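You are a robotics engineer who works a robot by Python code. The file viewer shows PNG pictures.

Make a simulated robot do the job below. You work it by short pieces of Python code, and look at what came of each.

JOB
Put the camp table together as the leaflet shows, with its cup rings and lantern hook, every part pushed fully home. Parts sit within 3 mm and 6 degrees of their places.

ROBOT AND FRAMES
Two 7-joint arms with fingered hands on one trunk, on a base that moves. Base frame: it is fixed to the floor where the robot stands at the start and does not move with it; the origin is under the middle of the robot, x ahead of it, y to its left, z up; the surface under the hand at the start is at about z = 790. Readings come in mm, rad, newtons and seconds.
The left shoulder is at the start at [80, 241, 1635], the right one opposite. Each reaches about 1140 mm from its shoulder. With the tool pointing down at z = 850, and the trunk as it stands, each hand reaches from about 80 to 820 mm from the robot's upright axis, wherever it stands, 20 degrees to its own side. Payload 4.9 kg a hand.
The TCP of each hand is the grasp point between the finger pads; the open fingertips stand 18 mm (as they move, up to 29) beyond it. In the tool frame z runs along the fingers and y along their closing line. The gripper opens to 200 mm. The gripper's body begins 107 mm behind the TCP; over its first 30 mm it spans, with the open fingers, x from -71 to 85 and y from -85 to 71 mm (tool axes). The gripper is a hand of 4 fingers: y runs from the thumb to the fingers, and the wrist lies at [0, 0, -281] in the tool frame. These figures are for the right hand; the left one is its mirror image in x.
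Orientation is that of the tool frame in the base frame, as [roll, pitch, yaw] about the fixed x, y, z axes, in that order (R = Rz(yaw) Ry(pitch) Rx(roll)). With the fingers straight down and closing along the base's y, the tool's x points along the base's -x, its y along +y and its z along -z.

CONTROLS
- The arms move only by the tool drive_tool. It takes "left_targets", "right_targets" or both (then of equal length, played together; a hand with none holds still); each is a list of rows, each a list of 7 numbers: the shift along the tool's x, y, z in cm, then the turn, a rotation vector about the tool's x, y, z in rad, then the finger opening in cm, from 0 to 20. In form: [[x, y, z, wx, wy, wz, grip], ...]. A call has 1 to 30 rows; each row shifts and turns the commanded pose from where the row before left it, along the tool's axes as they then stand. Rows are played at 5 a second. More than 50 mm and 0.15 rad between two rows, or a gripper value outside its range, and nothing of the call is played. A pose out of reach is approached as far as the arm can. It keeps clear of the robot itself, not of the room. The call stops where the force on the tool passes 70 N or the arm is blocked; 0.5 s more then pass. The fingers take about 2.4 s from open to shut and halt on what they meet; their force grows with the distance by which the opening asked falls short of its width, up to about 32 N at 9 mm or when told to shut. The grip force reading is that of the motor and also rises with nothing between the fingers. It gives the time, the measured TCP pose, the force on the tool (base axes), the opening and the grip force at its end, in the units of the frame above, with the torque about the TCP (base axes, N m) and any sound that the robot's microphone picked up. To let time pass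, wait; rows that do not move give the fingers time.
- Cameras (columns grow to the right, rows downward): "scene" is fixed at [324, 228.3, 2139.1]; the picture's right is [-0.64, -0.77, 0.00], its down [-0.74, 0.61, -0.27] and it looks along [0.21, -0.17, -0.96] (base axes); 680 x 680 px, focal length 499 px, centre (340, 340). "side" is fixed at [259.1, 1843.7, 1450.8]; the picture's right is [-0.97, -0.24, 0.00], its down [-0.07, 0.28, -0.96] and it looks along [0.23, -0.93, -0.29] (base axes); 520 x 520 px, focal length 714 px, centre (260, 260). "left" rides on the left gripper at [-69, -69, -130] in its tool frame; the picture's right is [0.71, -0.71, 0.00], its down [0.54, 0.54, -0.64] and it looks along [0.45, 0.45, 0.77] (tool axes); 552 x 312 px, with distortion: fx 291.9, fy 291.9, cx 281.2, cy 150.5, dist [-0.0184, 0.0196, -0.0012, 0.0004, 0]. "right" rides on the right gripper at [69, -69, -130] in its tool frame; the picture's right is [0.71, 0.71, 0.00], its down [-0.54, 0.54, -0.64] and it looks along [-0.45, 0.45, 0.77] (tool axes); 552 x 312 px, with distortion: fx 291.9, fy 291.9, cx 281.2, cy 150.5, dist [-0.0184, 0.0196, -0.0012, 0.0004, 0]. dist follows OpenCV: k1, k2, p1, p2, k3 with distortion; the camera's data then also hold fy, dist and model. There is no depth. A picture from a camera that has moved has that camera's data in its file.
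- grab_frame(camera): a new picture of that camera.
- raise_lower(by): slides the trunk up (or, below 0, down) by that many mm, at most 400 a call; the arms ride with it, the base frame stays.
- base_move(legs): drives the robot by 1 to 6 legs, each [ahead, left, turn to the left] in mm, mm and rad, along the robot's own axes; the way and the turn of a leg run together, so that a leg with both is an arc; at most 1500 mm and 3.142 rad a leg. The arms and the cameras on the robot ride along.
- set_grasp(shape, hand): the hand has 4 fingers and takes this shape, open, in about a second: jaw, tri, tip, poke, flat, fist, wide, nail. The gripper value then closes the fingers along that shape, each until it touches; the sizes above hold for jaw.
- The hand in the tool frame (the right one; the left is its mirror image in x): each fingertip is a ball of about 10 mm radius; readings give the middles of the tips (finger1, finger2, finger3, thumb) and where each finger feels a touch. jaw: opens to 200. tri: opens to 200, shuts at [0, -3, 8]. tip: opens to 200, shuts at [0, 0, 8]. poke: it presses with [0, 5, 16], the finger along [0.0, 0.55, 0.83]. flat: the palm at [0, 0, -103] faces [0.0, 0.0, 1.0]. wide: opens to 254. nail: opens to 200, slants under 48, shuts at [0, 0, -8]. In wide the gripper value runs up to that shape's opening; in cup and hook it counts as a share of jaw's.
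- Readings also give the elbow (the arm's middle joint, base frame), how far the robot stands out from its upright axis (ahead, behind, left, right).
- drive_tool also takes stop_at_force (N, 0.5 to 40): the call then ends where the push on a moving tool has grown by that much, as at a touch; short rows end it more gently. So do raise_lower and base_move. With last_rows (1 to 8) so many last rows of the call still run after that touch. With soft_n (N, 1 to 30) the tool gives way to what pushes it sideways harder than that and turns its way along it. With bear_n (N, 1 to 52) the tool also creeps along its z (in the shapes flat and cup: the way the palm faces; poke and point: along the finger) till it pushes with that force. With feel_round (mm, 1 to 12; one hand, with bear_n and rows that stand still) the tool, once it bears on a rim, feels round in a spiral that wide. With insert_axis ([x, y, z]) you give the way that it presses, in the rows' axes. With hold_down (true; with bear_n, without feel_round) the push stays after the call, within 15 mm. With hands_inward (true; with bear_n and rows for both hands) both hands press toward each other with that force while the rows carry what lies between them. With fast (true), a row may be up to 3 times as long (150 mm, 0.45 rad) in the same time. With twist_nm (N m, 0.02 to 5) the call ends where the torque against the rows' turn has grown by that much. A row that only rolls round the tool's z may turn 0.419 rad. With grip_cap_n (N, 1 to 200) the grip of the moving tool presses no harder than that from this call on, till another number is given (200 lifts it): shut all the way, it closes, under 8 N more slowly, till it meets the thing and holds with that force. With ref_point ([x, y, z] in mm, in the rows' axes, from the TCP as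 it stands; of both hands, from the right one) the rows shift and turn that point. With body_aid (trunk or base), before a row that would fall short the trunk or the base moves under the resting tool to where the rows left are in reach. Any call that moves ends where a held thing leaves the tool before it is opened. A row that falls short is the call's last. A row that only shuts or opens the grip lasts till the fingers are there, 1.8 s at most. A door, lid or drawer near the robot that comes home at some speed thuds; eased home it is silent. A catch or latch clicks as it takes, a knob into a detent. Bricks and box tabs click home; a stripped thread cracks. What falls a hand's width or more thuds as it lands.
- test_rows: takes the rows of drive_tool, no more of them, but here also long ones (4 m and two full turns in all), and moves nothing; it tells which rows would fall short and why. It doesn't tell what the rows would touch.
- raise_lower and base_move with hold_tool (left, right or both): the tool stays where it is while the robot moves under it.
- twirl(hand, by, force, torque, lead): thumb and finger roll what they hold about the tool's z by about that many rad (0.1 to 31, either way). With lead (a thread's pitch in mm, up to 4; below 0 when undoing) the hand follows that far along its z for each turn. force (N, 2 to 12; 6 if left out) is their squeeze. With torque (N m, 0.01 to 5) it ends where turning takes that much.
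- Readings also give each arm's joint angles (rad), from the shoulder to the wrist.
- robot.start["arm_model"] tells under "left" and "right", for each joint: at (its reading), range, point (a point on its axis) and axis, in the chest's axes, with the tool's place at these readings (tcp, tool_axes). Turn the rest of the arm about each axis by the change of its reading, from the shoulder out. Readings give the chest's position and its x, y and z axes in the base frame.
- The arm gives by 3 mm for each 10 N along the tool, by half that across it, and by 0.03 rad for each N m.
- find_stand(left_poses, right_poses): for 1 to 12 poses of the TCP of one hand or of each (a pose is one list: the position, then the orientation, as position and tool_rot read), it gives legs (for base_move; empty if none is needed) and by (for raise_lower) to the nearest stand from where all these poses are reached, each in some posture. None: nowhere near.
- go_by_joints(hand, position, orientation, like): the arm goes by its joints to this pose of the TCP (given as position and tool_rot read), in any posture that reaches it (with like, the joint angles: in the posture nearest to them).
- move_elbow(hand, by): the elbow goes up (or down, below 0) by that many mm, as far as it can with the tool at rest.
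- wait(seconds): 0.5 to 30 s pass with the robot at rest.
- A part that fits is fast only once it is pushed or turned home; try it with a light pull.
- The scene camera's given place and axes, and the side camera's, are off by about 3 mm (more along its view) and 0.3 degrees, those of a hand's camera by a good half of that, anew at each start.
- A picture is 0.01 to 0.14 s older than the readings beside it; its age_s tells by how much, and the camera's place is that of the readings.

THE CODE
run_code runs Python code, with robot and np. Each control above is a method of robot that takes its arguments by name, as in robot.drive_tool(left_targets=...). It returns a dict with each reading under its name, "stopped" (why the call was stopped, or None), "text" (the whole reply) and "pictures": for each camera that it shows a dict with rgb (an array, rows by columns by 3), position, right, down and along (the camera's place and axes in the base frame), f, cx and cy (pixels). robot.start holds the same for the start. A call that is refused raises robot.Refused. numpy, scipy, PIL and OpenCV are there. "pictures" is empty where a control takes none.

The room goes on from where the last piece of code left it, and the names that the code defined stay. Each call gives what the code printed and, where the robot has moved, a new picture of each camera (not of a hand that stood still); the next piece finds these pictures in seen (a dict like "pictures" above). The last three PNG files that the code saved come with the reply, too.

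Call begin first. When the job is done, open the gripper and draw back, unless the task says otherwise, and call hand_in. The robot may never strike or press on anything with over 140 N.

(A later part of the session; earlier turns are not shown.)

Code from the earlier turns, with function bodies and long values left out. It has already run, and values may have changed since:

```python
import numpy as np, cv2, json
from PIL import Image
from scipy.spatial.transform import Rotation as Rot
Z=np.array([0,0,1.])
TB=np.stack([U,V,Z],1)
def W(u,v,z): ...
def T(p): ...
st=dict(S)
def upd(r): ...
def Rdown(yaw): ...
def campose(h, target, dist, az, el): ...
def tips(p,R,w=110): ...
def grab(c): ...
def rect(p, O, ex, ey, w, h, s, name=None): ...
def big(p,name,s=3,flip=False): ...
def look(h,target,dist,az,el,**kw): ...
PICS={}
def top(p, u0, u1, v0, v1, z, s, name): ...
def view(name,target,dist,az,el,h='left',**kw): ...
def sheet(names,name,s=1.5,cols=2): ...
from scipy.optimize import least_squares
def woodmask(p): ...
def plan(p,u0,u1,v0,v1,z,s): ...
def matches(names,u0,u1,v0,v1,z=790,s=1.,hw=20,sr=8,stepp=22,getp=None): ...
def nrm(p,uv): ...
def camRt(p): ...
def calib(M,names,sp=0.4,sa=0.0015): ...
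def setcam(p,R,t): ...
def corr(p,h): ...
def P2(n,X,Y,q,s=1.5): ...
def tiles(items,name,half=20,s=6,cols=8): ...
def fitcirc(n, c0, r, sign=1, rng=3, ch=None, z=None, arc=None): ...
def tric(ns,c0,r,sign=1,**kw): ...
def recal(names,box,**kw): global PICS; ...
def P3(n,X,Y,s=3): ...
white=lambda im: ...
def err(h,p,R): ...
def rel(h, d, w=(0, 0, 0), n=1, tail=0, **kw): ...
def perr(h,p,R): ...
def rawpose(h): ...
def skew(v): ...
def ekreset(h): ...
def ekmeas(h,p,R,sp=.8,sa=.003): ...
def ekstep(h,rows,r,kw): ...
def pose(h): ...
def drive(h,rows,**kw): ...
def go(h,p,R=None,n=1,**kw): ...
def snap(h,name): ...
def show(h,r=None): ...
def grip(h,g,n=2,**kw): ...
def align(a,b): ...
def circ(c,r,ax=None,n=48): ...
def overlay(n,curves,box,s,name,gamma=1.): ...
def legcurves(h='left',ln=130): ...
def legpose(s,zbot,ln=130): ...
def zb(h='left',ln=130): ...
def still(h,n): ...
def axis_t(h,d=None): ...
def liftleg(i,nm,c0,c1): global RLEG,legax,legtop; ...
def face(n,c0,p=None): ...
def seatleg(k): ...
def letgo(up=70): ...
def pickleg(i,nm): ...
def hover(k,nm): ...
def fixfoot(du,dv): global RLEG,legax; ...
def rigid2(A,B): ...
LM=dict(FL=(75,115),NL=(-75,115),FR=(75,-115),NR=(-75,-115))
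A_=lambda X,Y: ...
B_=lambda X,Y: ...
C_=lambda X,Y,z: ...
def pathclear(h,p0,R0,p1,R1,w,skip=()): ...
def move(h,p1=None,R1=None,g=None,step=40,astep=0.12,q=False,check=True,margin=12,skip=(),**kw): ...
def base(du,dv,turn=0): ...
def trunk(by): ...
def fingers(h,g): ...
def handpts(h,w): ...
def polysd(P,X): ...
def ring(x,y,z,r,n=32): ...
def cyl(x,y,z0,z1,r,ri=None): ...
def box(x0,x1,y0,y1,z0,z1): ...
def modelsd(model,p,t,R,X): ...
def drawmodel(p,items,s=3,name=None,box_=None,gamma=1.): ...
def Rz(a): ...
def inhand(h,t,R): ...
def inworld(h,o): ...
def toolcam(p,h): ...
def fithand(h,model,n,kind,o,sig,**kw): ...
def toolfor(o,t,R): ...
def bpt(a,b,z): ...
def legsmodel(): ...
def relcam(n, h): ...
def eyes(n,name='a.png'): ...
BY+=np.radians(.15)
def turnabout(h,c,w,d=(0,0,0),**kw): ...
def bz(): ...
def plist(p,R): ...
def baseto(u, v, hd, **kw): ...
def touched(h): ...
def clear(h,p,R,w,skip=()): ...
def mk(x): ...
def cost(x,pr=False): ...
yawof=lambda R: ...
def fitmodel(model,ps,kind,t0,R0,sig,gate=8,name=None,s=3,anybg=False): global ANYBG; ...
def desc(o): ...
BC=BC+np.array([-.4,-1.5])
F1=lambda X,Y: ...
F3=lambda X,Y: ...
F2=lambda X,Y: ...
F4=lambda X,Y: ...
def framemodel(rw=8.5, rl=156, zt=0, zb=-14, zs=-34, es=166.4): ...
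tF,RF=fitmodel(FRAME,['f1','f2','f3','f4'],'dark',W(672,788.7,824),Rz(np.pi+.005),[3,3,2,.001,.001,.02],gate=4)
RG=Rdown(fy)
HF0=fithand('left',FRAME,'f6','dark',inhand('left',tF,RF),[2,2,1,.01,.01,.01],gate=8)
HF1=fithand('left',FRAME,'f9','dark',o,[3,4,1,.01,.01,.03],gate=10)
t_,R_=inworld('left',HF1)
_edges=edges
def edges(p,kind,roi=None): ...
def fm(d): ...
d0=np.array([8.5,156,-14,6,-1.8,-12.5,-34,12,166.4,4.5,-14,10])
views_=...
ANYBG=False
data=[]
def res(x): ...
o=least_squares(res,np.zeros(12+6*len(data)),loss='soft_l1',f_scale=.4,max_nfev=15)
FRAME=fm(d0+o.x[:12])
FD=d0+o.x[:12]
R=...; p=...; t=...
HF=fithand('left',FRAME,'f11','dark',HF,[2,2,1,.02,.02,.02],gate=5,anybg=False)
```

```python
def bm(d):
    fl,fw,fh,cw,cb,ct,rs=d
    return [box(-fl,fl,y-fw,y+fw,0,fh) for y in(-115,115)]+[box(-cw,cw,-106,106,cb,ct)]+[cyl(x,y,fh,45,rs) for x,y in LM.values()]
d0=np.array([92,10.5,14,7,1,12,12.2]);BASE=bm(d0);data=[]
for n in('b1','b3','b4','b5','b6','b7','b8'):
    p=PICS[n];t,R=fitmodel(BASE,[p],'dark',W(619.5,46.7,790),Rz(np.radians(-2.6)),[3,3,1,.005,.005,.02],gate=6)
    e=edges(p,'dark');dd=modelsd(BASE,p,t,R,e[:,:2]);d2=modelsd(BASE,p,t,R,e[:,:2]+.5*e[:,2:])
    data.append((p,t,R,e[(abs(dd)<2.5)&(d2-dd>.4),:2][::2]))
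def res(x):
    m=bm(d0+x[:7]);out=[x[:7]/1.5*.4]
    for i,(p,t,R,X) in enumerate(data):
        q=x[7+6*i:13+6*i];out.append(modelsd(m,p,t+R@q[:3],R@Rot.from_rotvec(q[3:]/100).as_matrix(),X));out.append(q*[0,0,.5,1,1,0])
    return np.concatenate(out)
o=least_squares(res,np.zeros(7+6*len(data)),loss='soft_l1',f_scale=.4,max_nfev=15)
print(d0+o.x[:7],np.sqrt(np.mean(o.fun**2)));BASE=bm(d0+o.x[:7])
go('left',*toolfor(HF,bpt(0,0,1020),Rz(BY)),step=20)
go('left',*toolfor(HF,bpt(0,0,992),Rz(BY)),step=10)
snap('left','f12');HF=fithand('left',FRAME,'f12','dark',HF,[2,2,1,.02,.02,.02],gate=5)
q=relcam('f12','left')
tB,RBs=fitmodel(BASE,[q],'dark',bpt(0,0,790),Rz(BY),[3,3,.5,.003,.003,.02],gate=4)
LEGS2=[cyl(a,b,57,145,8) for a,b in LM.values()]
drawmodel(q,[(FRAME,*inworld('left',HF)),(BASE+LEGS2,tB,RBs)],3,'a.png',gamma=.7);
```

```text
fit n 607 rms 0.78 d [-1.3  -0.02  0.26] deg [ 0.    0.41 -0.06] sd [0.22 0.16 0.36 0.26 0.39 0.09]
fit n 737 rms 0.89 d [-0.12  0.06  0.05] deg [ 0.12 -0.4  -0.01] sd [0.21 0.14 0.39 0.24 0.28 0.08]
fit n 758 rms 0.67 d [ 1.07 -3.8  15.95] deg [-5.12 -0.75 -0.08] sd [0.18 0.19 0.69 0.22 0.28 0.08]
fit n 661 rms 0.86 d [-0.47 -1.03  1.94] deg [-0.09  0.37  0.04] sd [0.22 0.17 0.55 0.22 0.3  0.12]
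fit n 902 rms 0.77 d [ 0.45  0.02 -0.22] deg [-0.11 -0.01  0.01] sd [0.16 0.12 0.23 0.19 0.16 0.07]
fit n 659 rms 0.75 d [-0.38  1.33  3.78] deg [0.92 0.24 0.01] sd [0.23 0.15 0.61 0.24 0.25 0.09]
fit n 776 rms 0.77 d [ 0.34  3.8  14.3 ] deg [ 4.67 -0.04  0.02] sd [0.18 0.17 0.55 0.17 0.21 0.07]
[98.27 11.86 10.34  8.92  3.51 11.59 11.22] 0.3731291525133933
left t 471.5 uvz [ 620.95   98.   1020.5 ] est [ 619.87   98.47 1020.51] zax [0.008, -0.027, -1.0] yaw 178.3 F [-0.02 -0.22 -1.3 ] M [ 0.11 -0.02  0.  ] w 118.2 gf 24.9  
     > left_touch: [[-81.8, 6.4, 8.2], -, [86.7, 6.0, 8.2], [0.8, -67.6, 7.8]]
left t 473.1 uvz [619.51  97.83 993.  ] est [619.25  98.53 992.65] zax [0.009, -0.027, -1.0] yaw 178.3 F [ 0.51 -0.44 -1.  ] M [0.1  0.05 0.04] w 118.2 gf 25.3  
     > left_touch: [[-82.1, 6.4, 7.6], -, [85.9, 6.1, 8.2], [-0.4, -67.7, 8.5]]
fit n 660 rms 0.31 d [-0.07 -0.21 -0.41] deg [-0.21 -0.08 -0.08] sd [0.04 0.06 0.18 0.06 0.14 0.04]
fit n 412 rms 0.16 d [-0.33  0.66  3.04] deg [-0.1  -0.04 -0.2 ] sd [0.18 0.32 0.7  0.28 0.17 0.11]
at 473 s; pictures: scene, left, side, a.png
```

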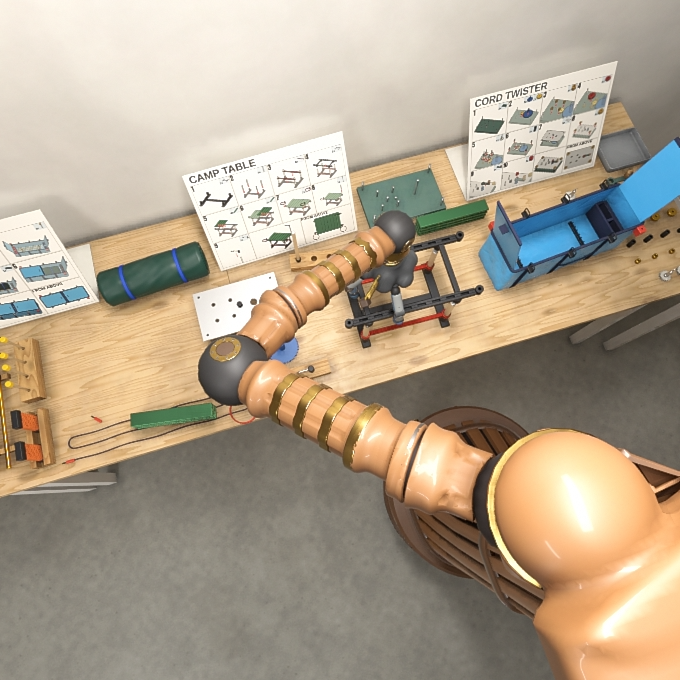

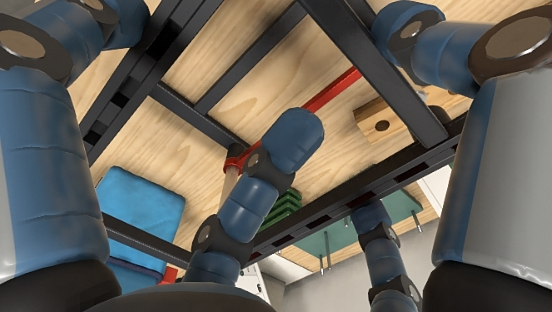

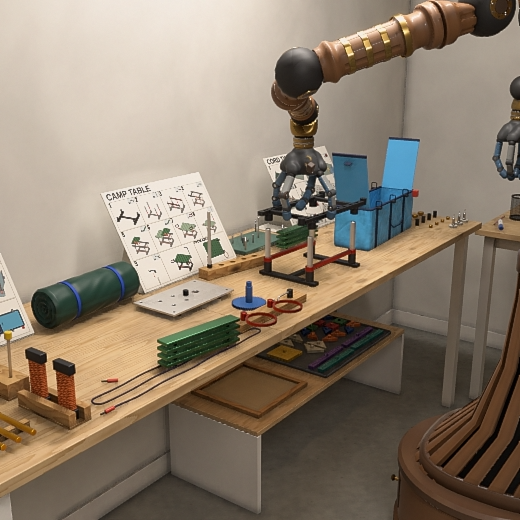

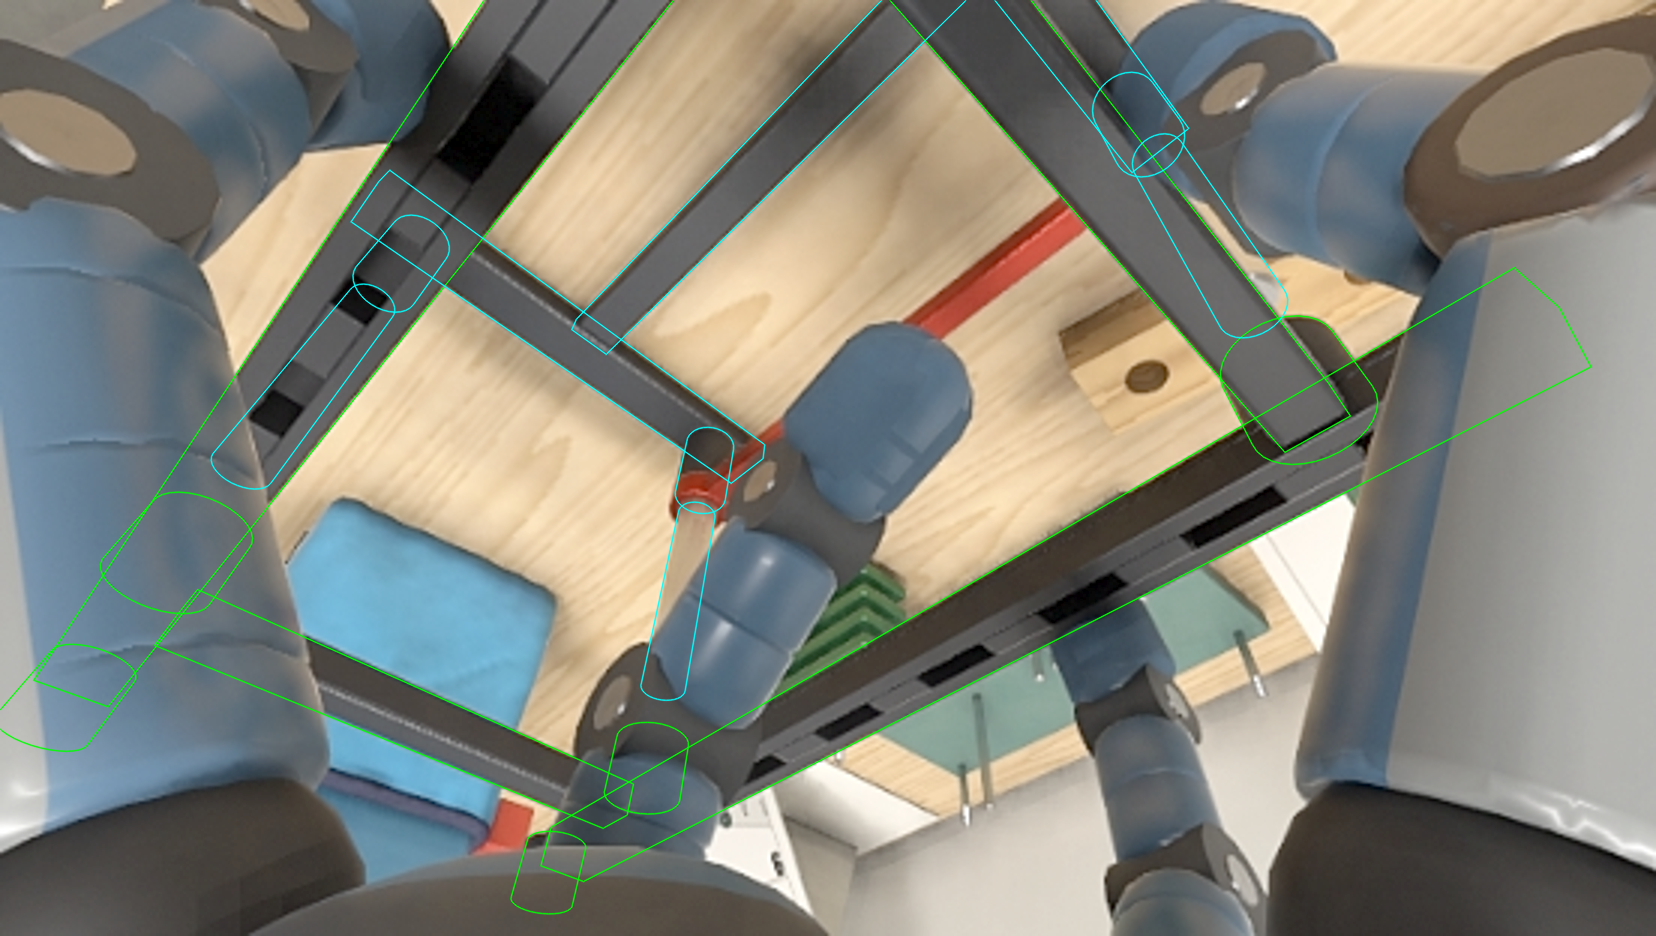

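```python
BC=BC+np.array([-.2,.3]);BY-=np.radians(.08)
def fz(o=None):
    p,R=rawpose('left');return T(p+R@(o or HF)[0])
go('left',*toolfor(HF,bpt(0,0,980),Rz(BY)),step=6)
go('left',*toolfor(HF,bpt(0,0,974),Rz(BY)),step=6)
r=move('left',*toolfor(HF,bpt(0,0,960),Rz(BY)),step=2,stop_at_force=5);print(fz())
snap('left','f13');o=fithand('left',FRAME,'f13','dark',HF,[2,2,1,.02,.02,.02],gate=5)
```

```text
left t 474.0 uvz [618.92  99.76 979.8 ] est [619.02  99.32 980.95] zax [0.007, -0.024, -1.0] yaw 178.3 F [-1.13 -0.15 -1.6 ] M [0.11 0.02 0.  ] w 118.2 gf 24.7  
     > left_touch: [[-82.0, 6.1, 7.7], -, [85.1, 5.9, 7.5], [-0.1, -67.8, 8.5]]
left t 474.5 uvz [618.37  97.69 974.1 ] est [618.97  99.07 975.04] zax [0.007, -0.024, -1.0] yaw 178.3 F [ 0.57 -0.85 -2.1 ] M [ 0.08 -0.03 -0.01] w 118.2 gf 25.1  
     > left_touch: [[-81.9, 6.1, 7.9], -, [85.4, 6.1, 8.2], [0.1, -68.2, 8.0]]
left t 476.3 uvz [618.54 100.14 970.3 ] est [618.54 100.14 970.3 ] zax [0.007, -0.023, -1.0] yaw 178.3 F [-0.37 -0.15 -0.4 ] M [0.19 0.1  0.04] w 117.9 gf 25.5 STOP: stopped in row 6 (left hand): the force on the tool changed by as much as was asked; the commanded pose now lies on the row's line, as far along as the tool got
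     > left_touch: [[-81.6, 5.5, 8.7], -, [86.4, 6.3, 8.1], [-0.2, -68.6, 8.4]]
[620.08  45.3  968.93]
fit n 681 rms 0.27 d [ 0.26 -0.08  0.25] deg [ 0.04 -0.01  0.1 ] sd [0.04 0.05 0.18 0.06 0.15 0.04]
at 476 s; pictures: scene, left, side
```

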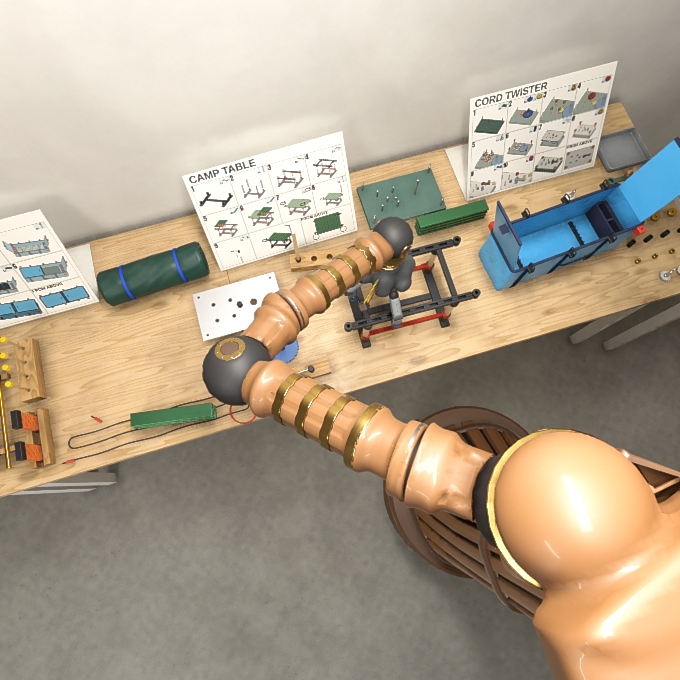

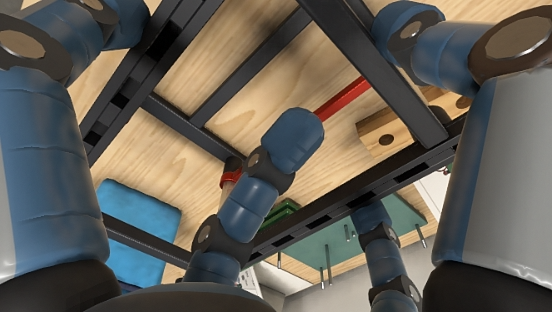

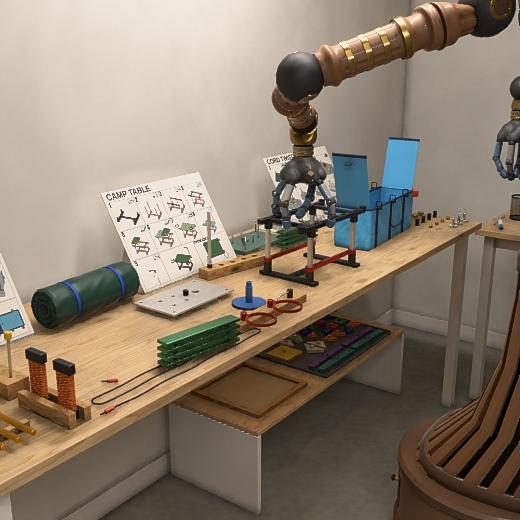

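```python
import inspect
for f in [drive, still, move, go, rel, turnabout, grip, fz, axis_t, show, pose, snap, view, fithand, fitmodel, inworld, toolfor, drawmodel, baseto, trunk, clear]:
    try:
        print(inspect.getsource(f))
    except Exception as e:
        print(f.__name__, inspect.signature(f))
print(HF, FD)
show()
```

```text
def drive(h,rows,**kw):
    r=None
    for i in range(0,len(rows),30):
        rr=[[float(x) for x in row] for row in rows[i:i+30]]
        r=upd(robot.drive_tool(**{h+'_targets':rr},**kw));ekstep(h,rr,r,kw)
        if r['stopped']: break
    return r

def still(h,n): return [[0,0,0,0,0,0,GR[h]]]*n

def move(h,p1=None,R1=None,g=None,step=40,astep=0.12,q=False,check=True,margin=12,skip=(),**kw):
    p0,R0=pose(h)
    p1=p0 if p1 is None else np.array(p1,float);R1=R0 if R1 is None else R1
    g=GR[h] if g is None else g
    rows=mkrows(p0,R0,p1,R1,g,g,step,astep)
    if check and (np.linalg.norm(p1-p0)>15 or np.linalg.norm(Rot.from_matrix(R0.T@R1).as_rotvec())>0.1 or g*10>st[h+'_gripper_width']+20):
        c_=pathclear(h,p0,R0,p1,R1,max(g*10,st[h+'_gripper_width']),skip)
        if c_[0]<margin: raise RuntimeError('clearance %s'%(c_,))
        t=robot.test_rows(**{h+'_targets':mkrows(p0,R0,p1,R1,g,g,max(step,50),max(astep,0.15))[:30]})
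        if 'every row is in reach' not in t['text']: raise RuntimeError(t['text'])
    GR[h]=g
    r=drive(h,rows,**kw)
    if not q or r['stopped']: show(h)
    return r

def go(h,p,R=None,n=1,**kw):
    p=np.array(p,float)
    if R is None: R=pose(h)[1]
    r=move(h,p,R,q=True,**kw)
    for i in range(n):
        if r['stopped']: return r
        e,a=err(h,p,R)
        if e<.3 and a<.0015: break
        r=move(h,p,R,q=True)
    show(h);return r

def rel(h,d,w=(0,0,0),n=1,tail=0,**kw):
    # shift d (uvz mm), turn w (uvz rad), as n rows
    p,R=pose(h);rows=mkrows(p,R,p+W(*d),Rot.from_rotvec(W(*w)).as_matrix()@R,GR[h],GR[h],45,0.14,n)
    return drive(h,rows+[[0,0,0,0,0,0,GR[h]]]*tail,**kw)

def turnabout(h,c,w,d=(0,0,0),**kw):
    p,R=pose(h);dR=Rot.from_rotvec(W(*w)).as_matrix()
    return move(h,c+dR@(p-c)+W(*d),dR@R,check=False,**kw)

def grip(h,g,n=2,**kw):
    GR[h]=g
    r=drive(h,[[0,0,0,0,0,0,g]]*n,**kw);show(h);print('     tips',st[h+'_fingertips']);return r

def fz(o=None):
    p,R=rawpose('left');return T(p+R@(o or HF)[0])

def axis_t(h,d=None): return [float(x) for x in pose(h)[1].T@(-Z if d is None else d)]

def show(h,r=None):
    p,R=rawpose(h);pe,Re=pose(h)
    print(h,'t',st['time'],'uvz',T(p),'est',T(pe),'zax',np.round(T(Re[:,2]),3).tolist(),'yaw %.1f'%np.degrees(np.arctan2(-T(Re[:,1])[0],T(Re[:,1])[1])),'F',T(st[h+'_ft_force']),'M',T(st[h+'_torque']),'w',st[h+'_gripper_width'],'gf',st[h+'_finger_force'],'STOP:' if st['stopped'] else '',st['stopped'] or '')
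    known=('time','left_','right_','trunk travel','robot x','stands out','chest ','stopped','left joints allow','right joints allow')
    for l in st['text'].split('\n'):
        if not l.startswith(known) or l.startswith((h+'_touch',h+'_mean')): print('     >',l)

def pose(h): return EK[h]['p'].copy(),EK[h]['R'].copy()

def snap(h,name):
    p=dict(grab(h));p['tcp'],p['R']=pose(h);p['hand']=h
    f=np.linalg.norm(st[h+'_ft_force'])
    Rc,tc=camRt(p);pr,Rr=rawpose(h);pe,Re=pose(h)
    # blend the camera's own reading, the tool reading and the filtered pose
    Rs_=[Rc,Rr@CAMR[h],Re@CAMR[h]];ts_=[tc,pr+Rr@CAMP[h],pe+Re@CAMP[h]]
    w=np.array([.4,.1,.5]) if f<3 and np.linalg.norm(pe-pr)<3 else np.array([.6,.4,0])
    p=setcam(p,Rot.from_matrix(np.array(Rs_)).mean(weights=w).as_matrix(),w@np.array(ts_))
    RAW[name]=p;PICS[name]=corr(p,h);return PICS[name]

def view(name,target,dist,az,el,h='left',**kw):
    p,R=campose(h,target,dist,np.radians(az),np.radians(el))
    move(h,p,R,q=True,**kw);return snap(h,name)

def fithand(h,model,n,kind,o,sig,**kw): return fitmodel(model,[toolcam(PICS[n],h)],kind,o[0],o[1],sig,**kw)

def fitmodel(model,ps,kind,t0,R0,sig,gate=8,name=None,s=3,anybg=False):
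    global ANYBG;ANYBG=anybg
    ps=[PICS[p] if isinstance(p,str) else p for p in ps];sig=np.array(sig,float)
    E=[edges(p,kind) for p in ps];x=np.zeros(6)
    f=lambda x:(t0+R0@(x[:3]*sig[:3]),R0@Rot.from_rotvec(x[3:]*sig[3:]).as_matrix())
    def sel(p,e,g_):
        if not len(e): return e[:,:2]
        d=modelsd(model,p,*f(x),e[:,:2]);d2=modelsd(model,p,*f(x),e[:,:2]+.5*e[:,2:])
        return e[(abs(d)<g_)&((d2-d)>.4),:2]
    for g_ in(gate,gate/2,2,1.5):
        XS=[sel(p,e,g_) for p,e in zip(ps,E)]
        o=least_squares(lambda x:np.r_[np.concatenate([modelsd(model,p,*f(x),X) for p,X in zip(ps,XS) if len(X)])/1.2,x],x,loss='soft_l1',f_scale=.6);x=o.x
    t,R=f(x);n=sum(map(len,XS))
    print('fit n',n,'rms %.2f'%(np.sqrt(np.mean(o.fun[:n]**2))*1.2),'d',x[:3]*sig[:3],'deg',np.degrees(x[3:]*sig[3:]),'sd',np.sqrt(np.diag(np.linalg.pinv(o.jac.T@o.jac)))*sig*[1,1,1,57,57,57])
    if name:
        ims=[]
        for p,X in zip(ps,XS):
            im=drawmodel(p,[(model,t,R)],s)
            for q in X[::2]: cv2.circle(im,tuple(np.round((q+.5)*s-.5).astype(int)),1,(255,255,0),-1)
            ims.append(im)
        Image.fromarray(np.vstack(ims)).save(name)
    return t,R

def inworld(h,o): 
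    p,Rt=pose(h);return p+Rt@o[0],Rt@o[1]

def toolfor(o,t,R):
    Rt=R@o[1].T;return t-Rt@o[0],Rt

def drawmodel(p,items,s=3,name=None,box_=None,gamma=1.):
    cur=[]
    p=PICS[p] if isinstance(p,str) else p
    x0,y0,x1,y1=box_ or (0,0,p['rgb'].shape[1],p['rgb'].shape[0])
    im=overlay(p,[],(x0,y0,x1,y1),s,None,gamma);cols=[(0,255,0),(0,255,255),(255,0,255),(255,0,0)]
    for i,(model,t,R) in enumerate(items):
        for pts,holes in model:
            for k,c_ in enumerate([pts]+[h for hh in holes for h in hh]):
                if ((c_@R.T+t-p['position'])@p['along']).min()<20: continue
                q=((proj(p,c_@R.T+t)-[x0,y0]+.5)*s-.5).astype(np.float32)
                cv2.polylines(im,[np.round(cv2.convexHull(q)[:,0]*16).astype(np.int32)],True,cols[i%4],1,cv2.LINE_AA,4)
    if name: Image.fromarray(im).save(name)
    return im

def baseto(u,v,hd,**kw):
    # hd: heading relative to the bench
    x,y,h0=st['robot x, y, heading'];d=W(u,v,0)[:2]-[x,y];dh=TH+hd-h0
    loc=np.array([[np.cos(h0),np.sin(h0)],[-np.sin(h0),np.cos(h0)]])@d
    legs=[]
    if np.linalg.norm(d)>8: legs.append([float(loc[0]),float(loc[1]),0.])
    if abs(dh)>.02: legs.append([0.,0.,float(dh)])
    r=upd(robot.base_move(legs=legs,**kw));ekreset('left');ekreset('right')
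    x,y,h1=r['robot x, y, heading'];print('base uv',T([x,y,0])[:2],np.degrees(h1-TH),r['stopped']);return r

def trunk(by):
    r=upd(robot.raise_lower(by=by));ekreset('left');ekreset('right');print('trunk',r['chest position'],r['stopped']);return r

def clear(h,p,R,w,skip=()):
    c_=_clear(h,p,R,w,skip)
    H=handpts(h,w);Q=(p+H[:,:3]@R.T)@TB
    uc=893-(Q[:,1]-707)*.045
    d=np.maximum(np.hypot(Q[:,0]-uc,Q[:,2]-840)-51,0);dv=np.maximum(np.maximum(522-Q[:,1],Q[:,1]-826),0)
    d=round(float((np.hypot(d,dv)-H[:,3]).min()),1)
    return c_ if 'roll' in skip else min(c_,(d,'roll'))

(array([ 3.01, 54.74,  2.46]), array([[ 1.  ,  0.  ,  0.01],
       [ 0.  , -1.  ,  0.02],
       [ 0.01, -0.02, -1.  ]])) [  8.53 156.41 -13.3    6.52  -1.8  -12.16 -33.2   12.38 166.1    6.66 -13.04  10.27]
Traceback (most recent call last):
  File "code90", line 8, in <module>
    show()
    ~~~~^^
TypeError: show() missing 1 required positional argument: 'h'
at 476 s; pictures: none, as the robot has not moved
```

```python
show('left')
snap('left','f0')
t,R=inworld('left',HF)
print(T(t),np.round(TB.T@R,3), BC, BY)
drawmodel('f0',[(FRAME,t,R)],3,'a.png')
Image.fromarray(grab('scene')['rgb']).resize((1360,1360)).save('b.png')
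Image.fromarray(grab('side')['rgb']).resize((1040,1040)).save('c.png')
```

```text
left t 476.3 uvz [618.54 100.14 970.3 ] est [618.54 100.14 970.3 ] zax [0.007, -0.023, -1.0] yaw 178.3 F [-0.37 -0.15 -0.4 ] M [0.19 0.1  0.04] w 117.9 gf 25.5 STOP: stopped in row 6 (left hand): the force on the tool changed by as much as was asked; the commanded pose now lies on the row's line, as far along as the tool got
     > left_touch: [[-81.6, 5.5, 8.7], -, [86.4, 6.3, 8.1], [-0.2, -68.6, 8.4]]
[619.99  45.29 969.09] [[ 1.    0.03  0.  ]
 [-0.03  1.   -0.  ]
 [-0.    0.    1.  ]] [620.46  44.4 ] -0.03267416104042508
at 476 s; pictures: a.png, b.png, c.png
```

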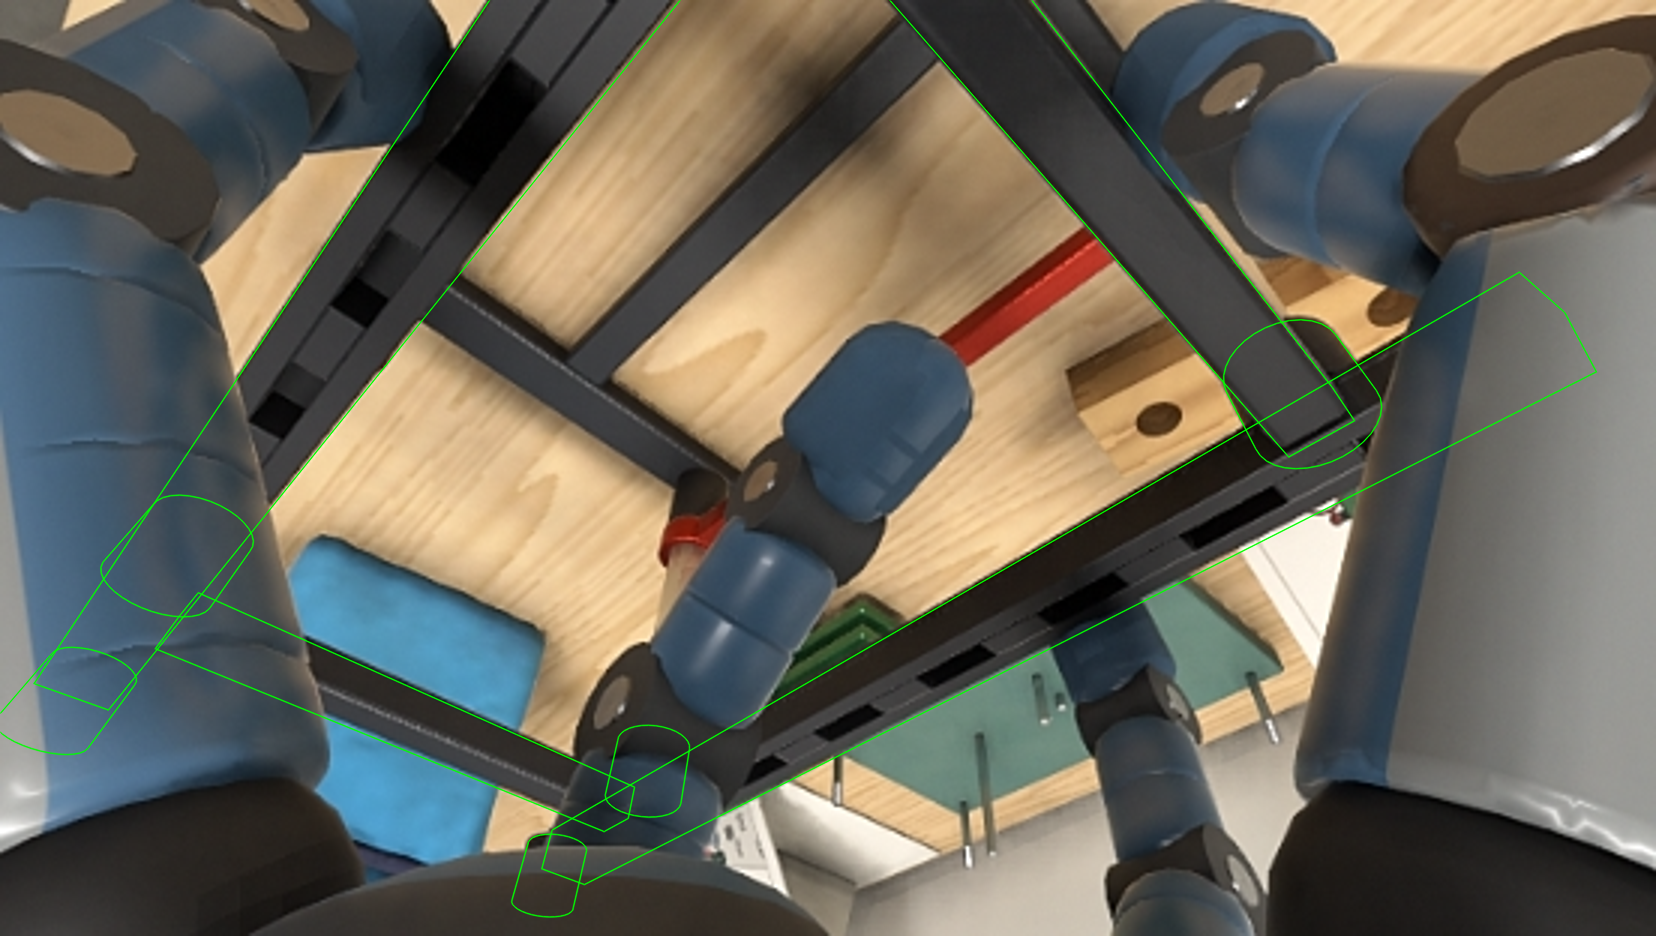

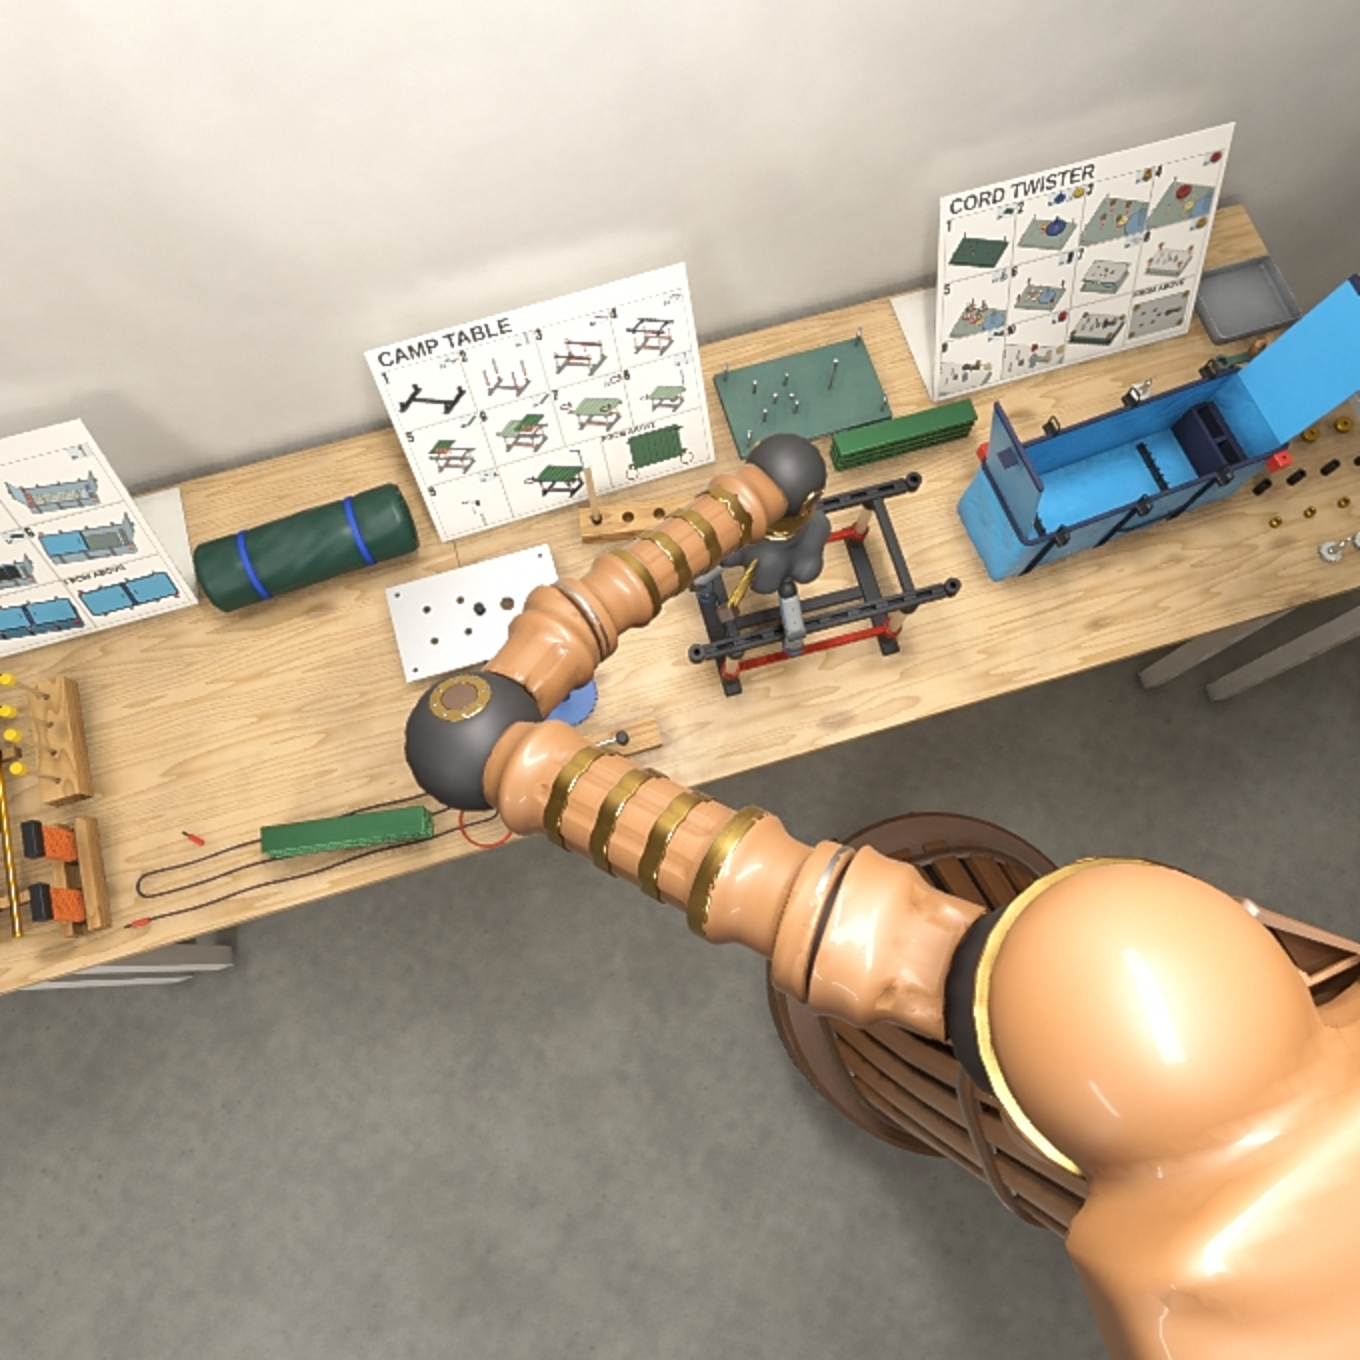

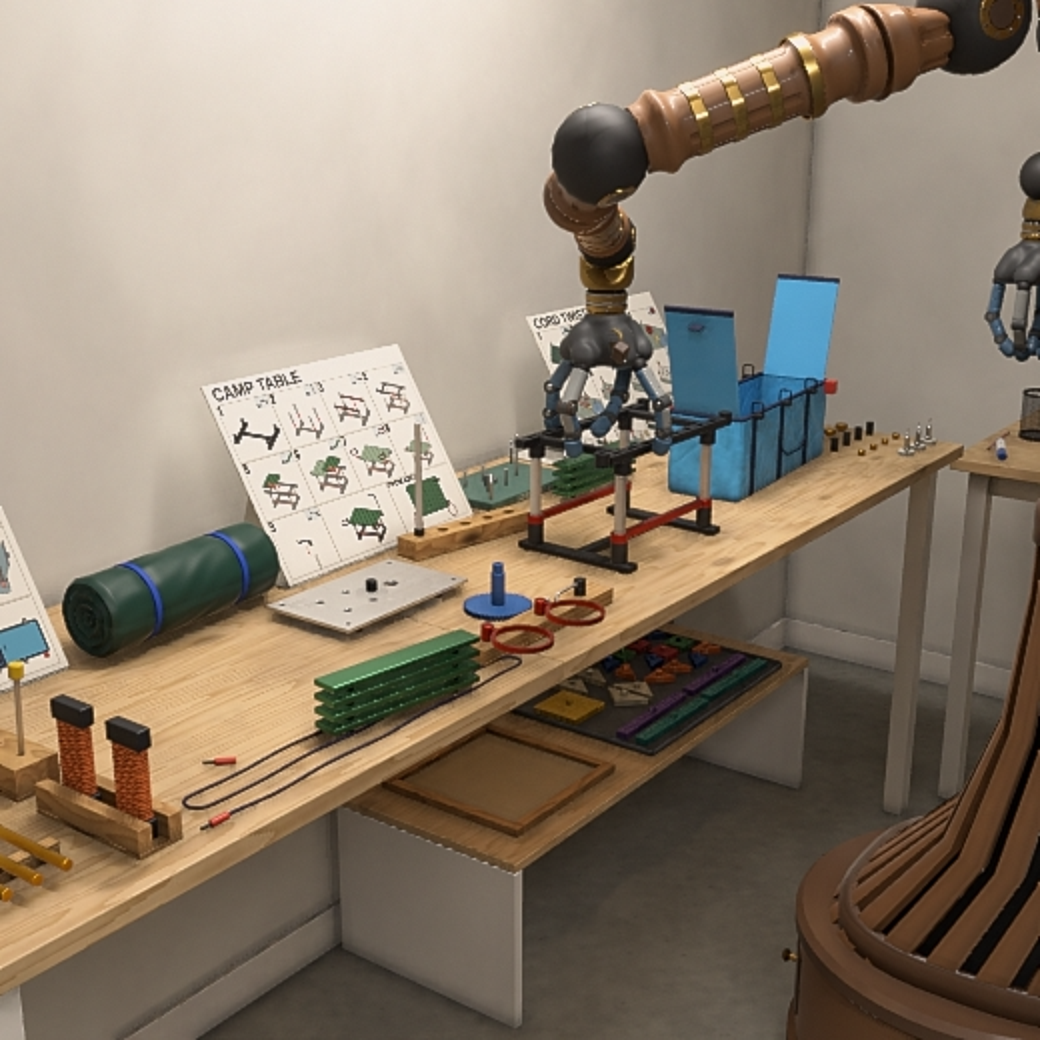

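```python
r=drive('left',still('left',3),bear_n=12,feel_round=3,insert_axis=axis_t('left'))
show('left');print(fz())
snap('left','f1')
t,R=inworld('left',HF)
drawmodel('f1',[(FRAME,t,R)],3,'a.png')
p=grab('side');PICS['sd']=p
Image.fromarray(p['rgb'][170:310,230:390]).resize((1280,1120),Image.BICUBIC).save('c.png')
```

```text
left t 481.7 uvz [620.62  99.06 948.  ] est [620.62  99.06 948.  ] zax [0.005, -0.021, -1.0] yaw 178.1 F [ 0.07 -0.95  1.5 ] M [0.17 0.18 0.25] w 116.0 gf 25.0 STOP: stopped in row 3 (left hand): it sank and bears again, or is held from two sides; the commanded pose is now the measured one
     > left_mean force: [0.5, 0.41, 2.88]
     > left_touch: [[-81.6, 6.9, 8.2], -, [87.4, 5.4, 7.5], [0.2, -67.1, 8.0]]
     > the left tool went since the first touch: [2.2, -1.3, -20.2]
     > heard: snap
[620.56  44.21 946.17]
at 482 s; pictures: scene, left, side, a.png, c.png
```

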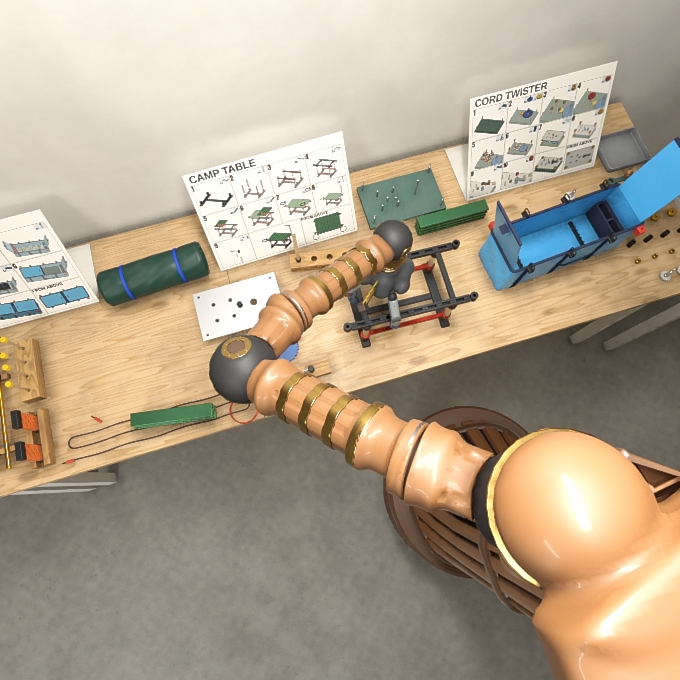

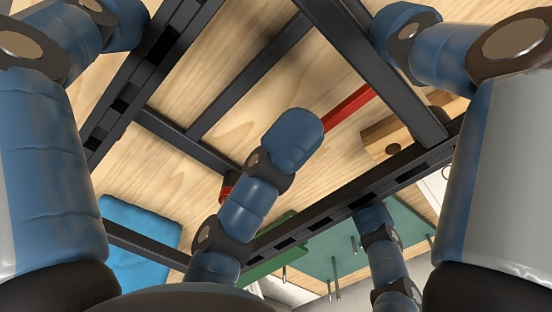

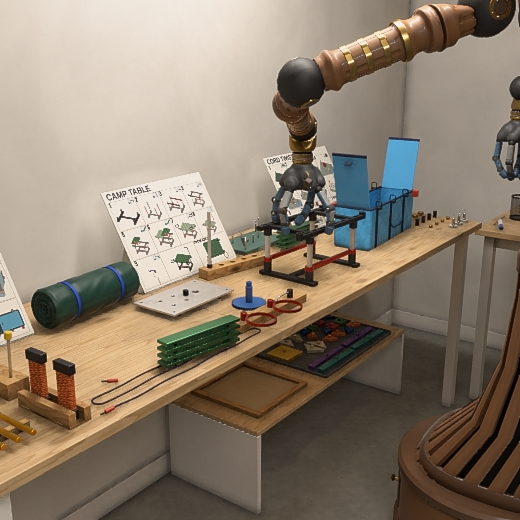

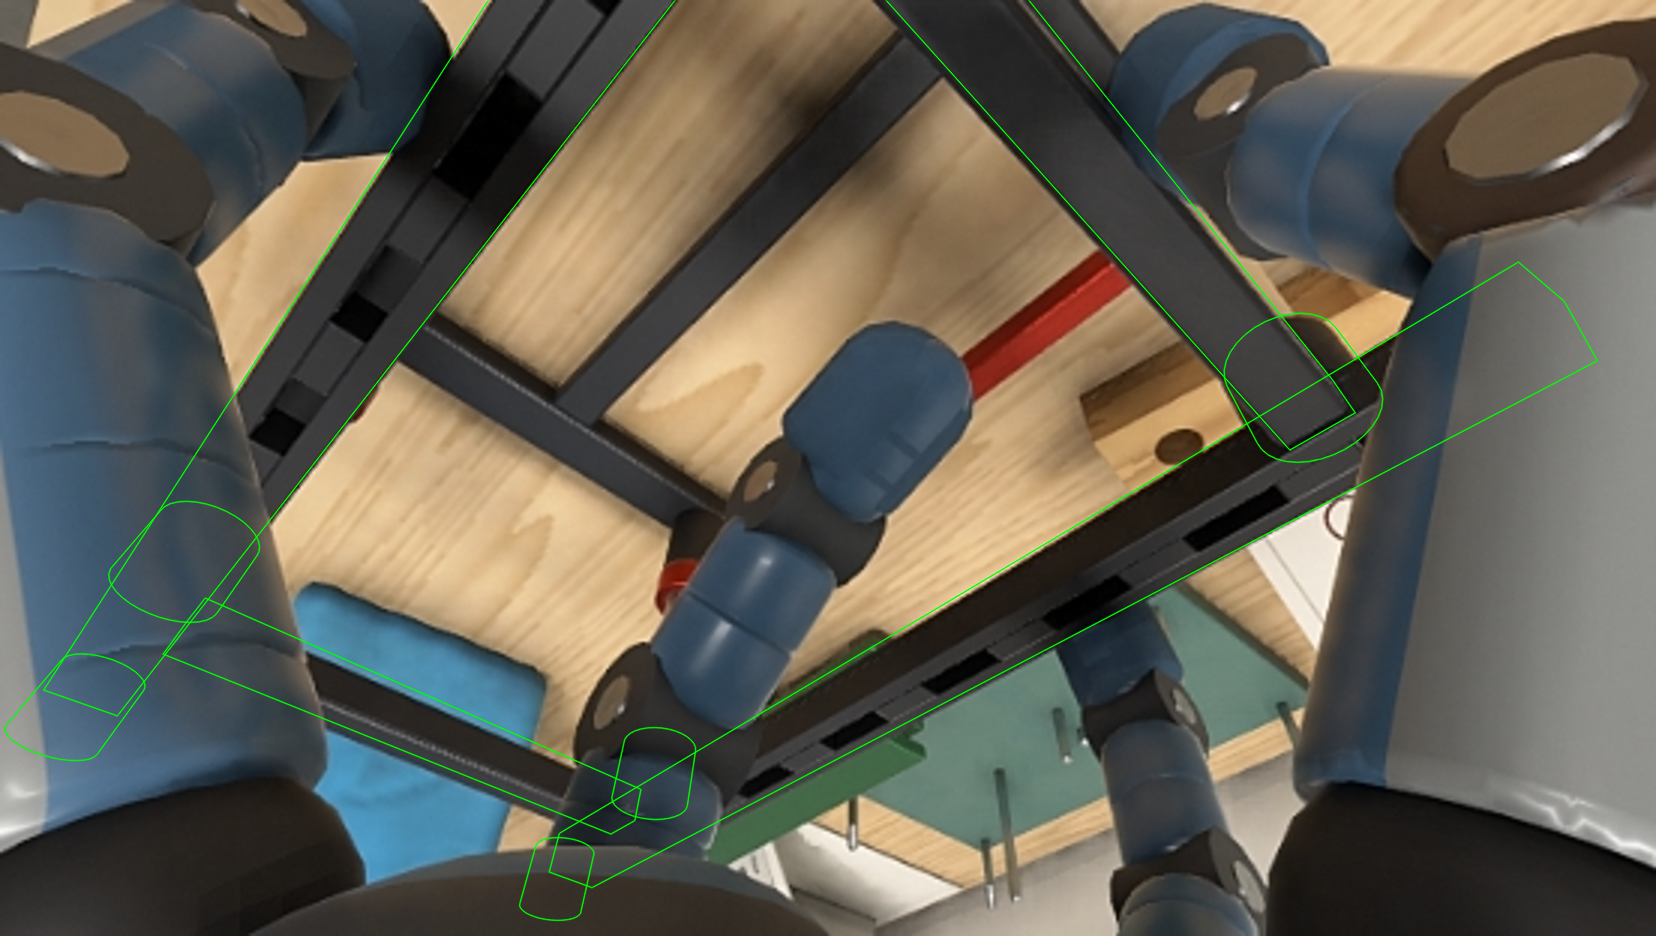

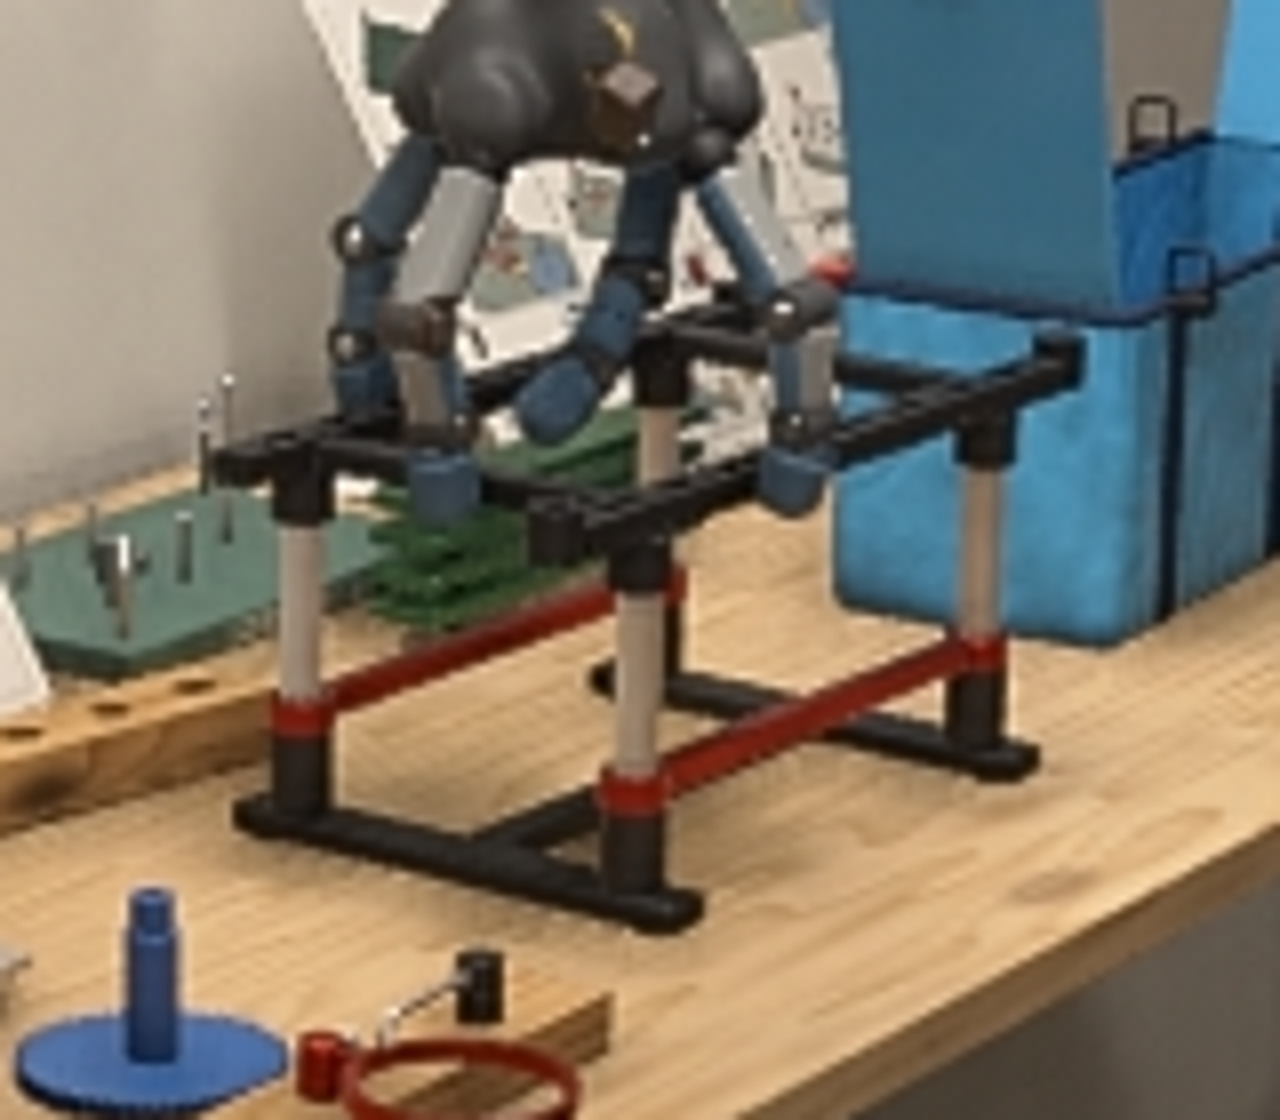

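```python
r=drive('left',still('left',4),bear_n=22,insert_axis=axis_t('left')) if False else drive('left',still('left',4),bear_n=22)
show('left');print(fz())
for i in range(4):
    f=T(st['left_ft_force'])[2]
    if f<3: break
    rel('left',(0,0,min(3,f*.25)),tail=1);show('left')
grip('left',19,3)
```

```text
left t 483.0 uvz [621.39 101.11 946.5 ] est [621.38 101.1  946.51] zax [0.005, -0.019, -1.0] yaw 177.9 F [-3.55  3.83 20.6 ] M [0.24 0.16 0.17] w 114.7 gf 24.8  
     > left_mean force: [0.5, 2.46, 16.22]
     > left_touch: [[-80.7, 8.8, 7.6], -, [86.7, 6.7, 7.0], [0.2, -64.9, 8.0]]
[621.28  46.28 944.29]
left t 483.7 uvz [621.29 101.07 946.9 ] est [621.32 101.08 947.78] zax [0.005, -0.017, -1.0] yaw 177.8 F [-0.88  4.18 14.2 ] M [0.15 0.19 0.2 ] w 114.8 gf 25.1  
     > left_touch: [[-80.8, 9.5, 6.6], -, [86.7, 7.1, 6.9], [0.6, -64.4, 7.3]]
left t 484.1 uvz [620.56 101.53 947.6 ] est [620.79 101.39 948.56] zax [0.004, -0.016, -1.0] yaw 177.5 F [0.33 4.91 5.5 ] M [0.06 0.14 0.19] w 114.8 gf 25.1  
     > left_touch: [[-80.8, 9.2, 6.8], -, [86.9, 7.5, 6.9], [0.2, -64.6, 8.2]]
left t 484.6 uvz [620.52 101.62 947.7 ] est [620.79 101.39 949.93] zax [0.004, -0.016, -1.0] yaw 177.5 F [-0.21  4.9   4.9 ] M [0.08 0.13 0.19] w 114.8 gf 25.1  
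     > left_touch: [[-80.5, 8.3, 6.7], -, [86.7, 7.3, 7.0], [0.0, -65.3, 8.1]]
left t 485.1 uvz [620.52 101.62 947.8 ] est [620.79 101.39 951.16] zax [0.004, -0.016, -1.0] yaw 177.5 F [-0.19  3.82  2.8 ] M [0.01 0.16 0.14] w 114.9 gf 25.4  
     > left_touch: [[-80.8, 8.9, 6.4], -, [87.5, 7.2, 6.2], [-0.4, -65.0, 7.8]]
left t 488.6 uvz [620.08 101.65 948.  ] est [620.17 101.62 948.39] zax [0.001, -0.012, -1.0] yaw 176.9 F [-1.03  0.65  0.9 ] M [-0.01 -0.   -0.03] w 193.7 gf 0.0  
     > left_mean force: [0.1, 0.43, -0.26]
     tips [[-107.6, 0.2, 7.9], [-0.4, 104.8, 8.6], [110.1, 1.4, 7.9], [-0.2, -105.7, 8.1]]
at 489 s; pictures: scene, left, side
```

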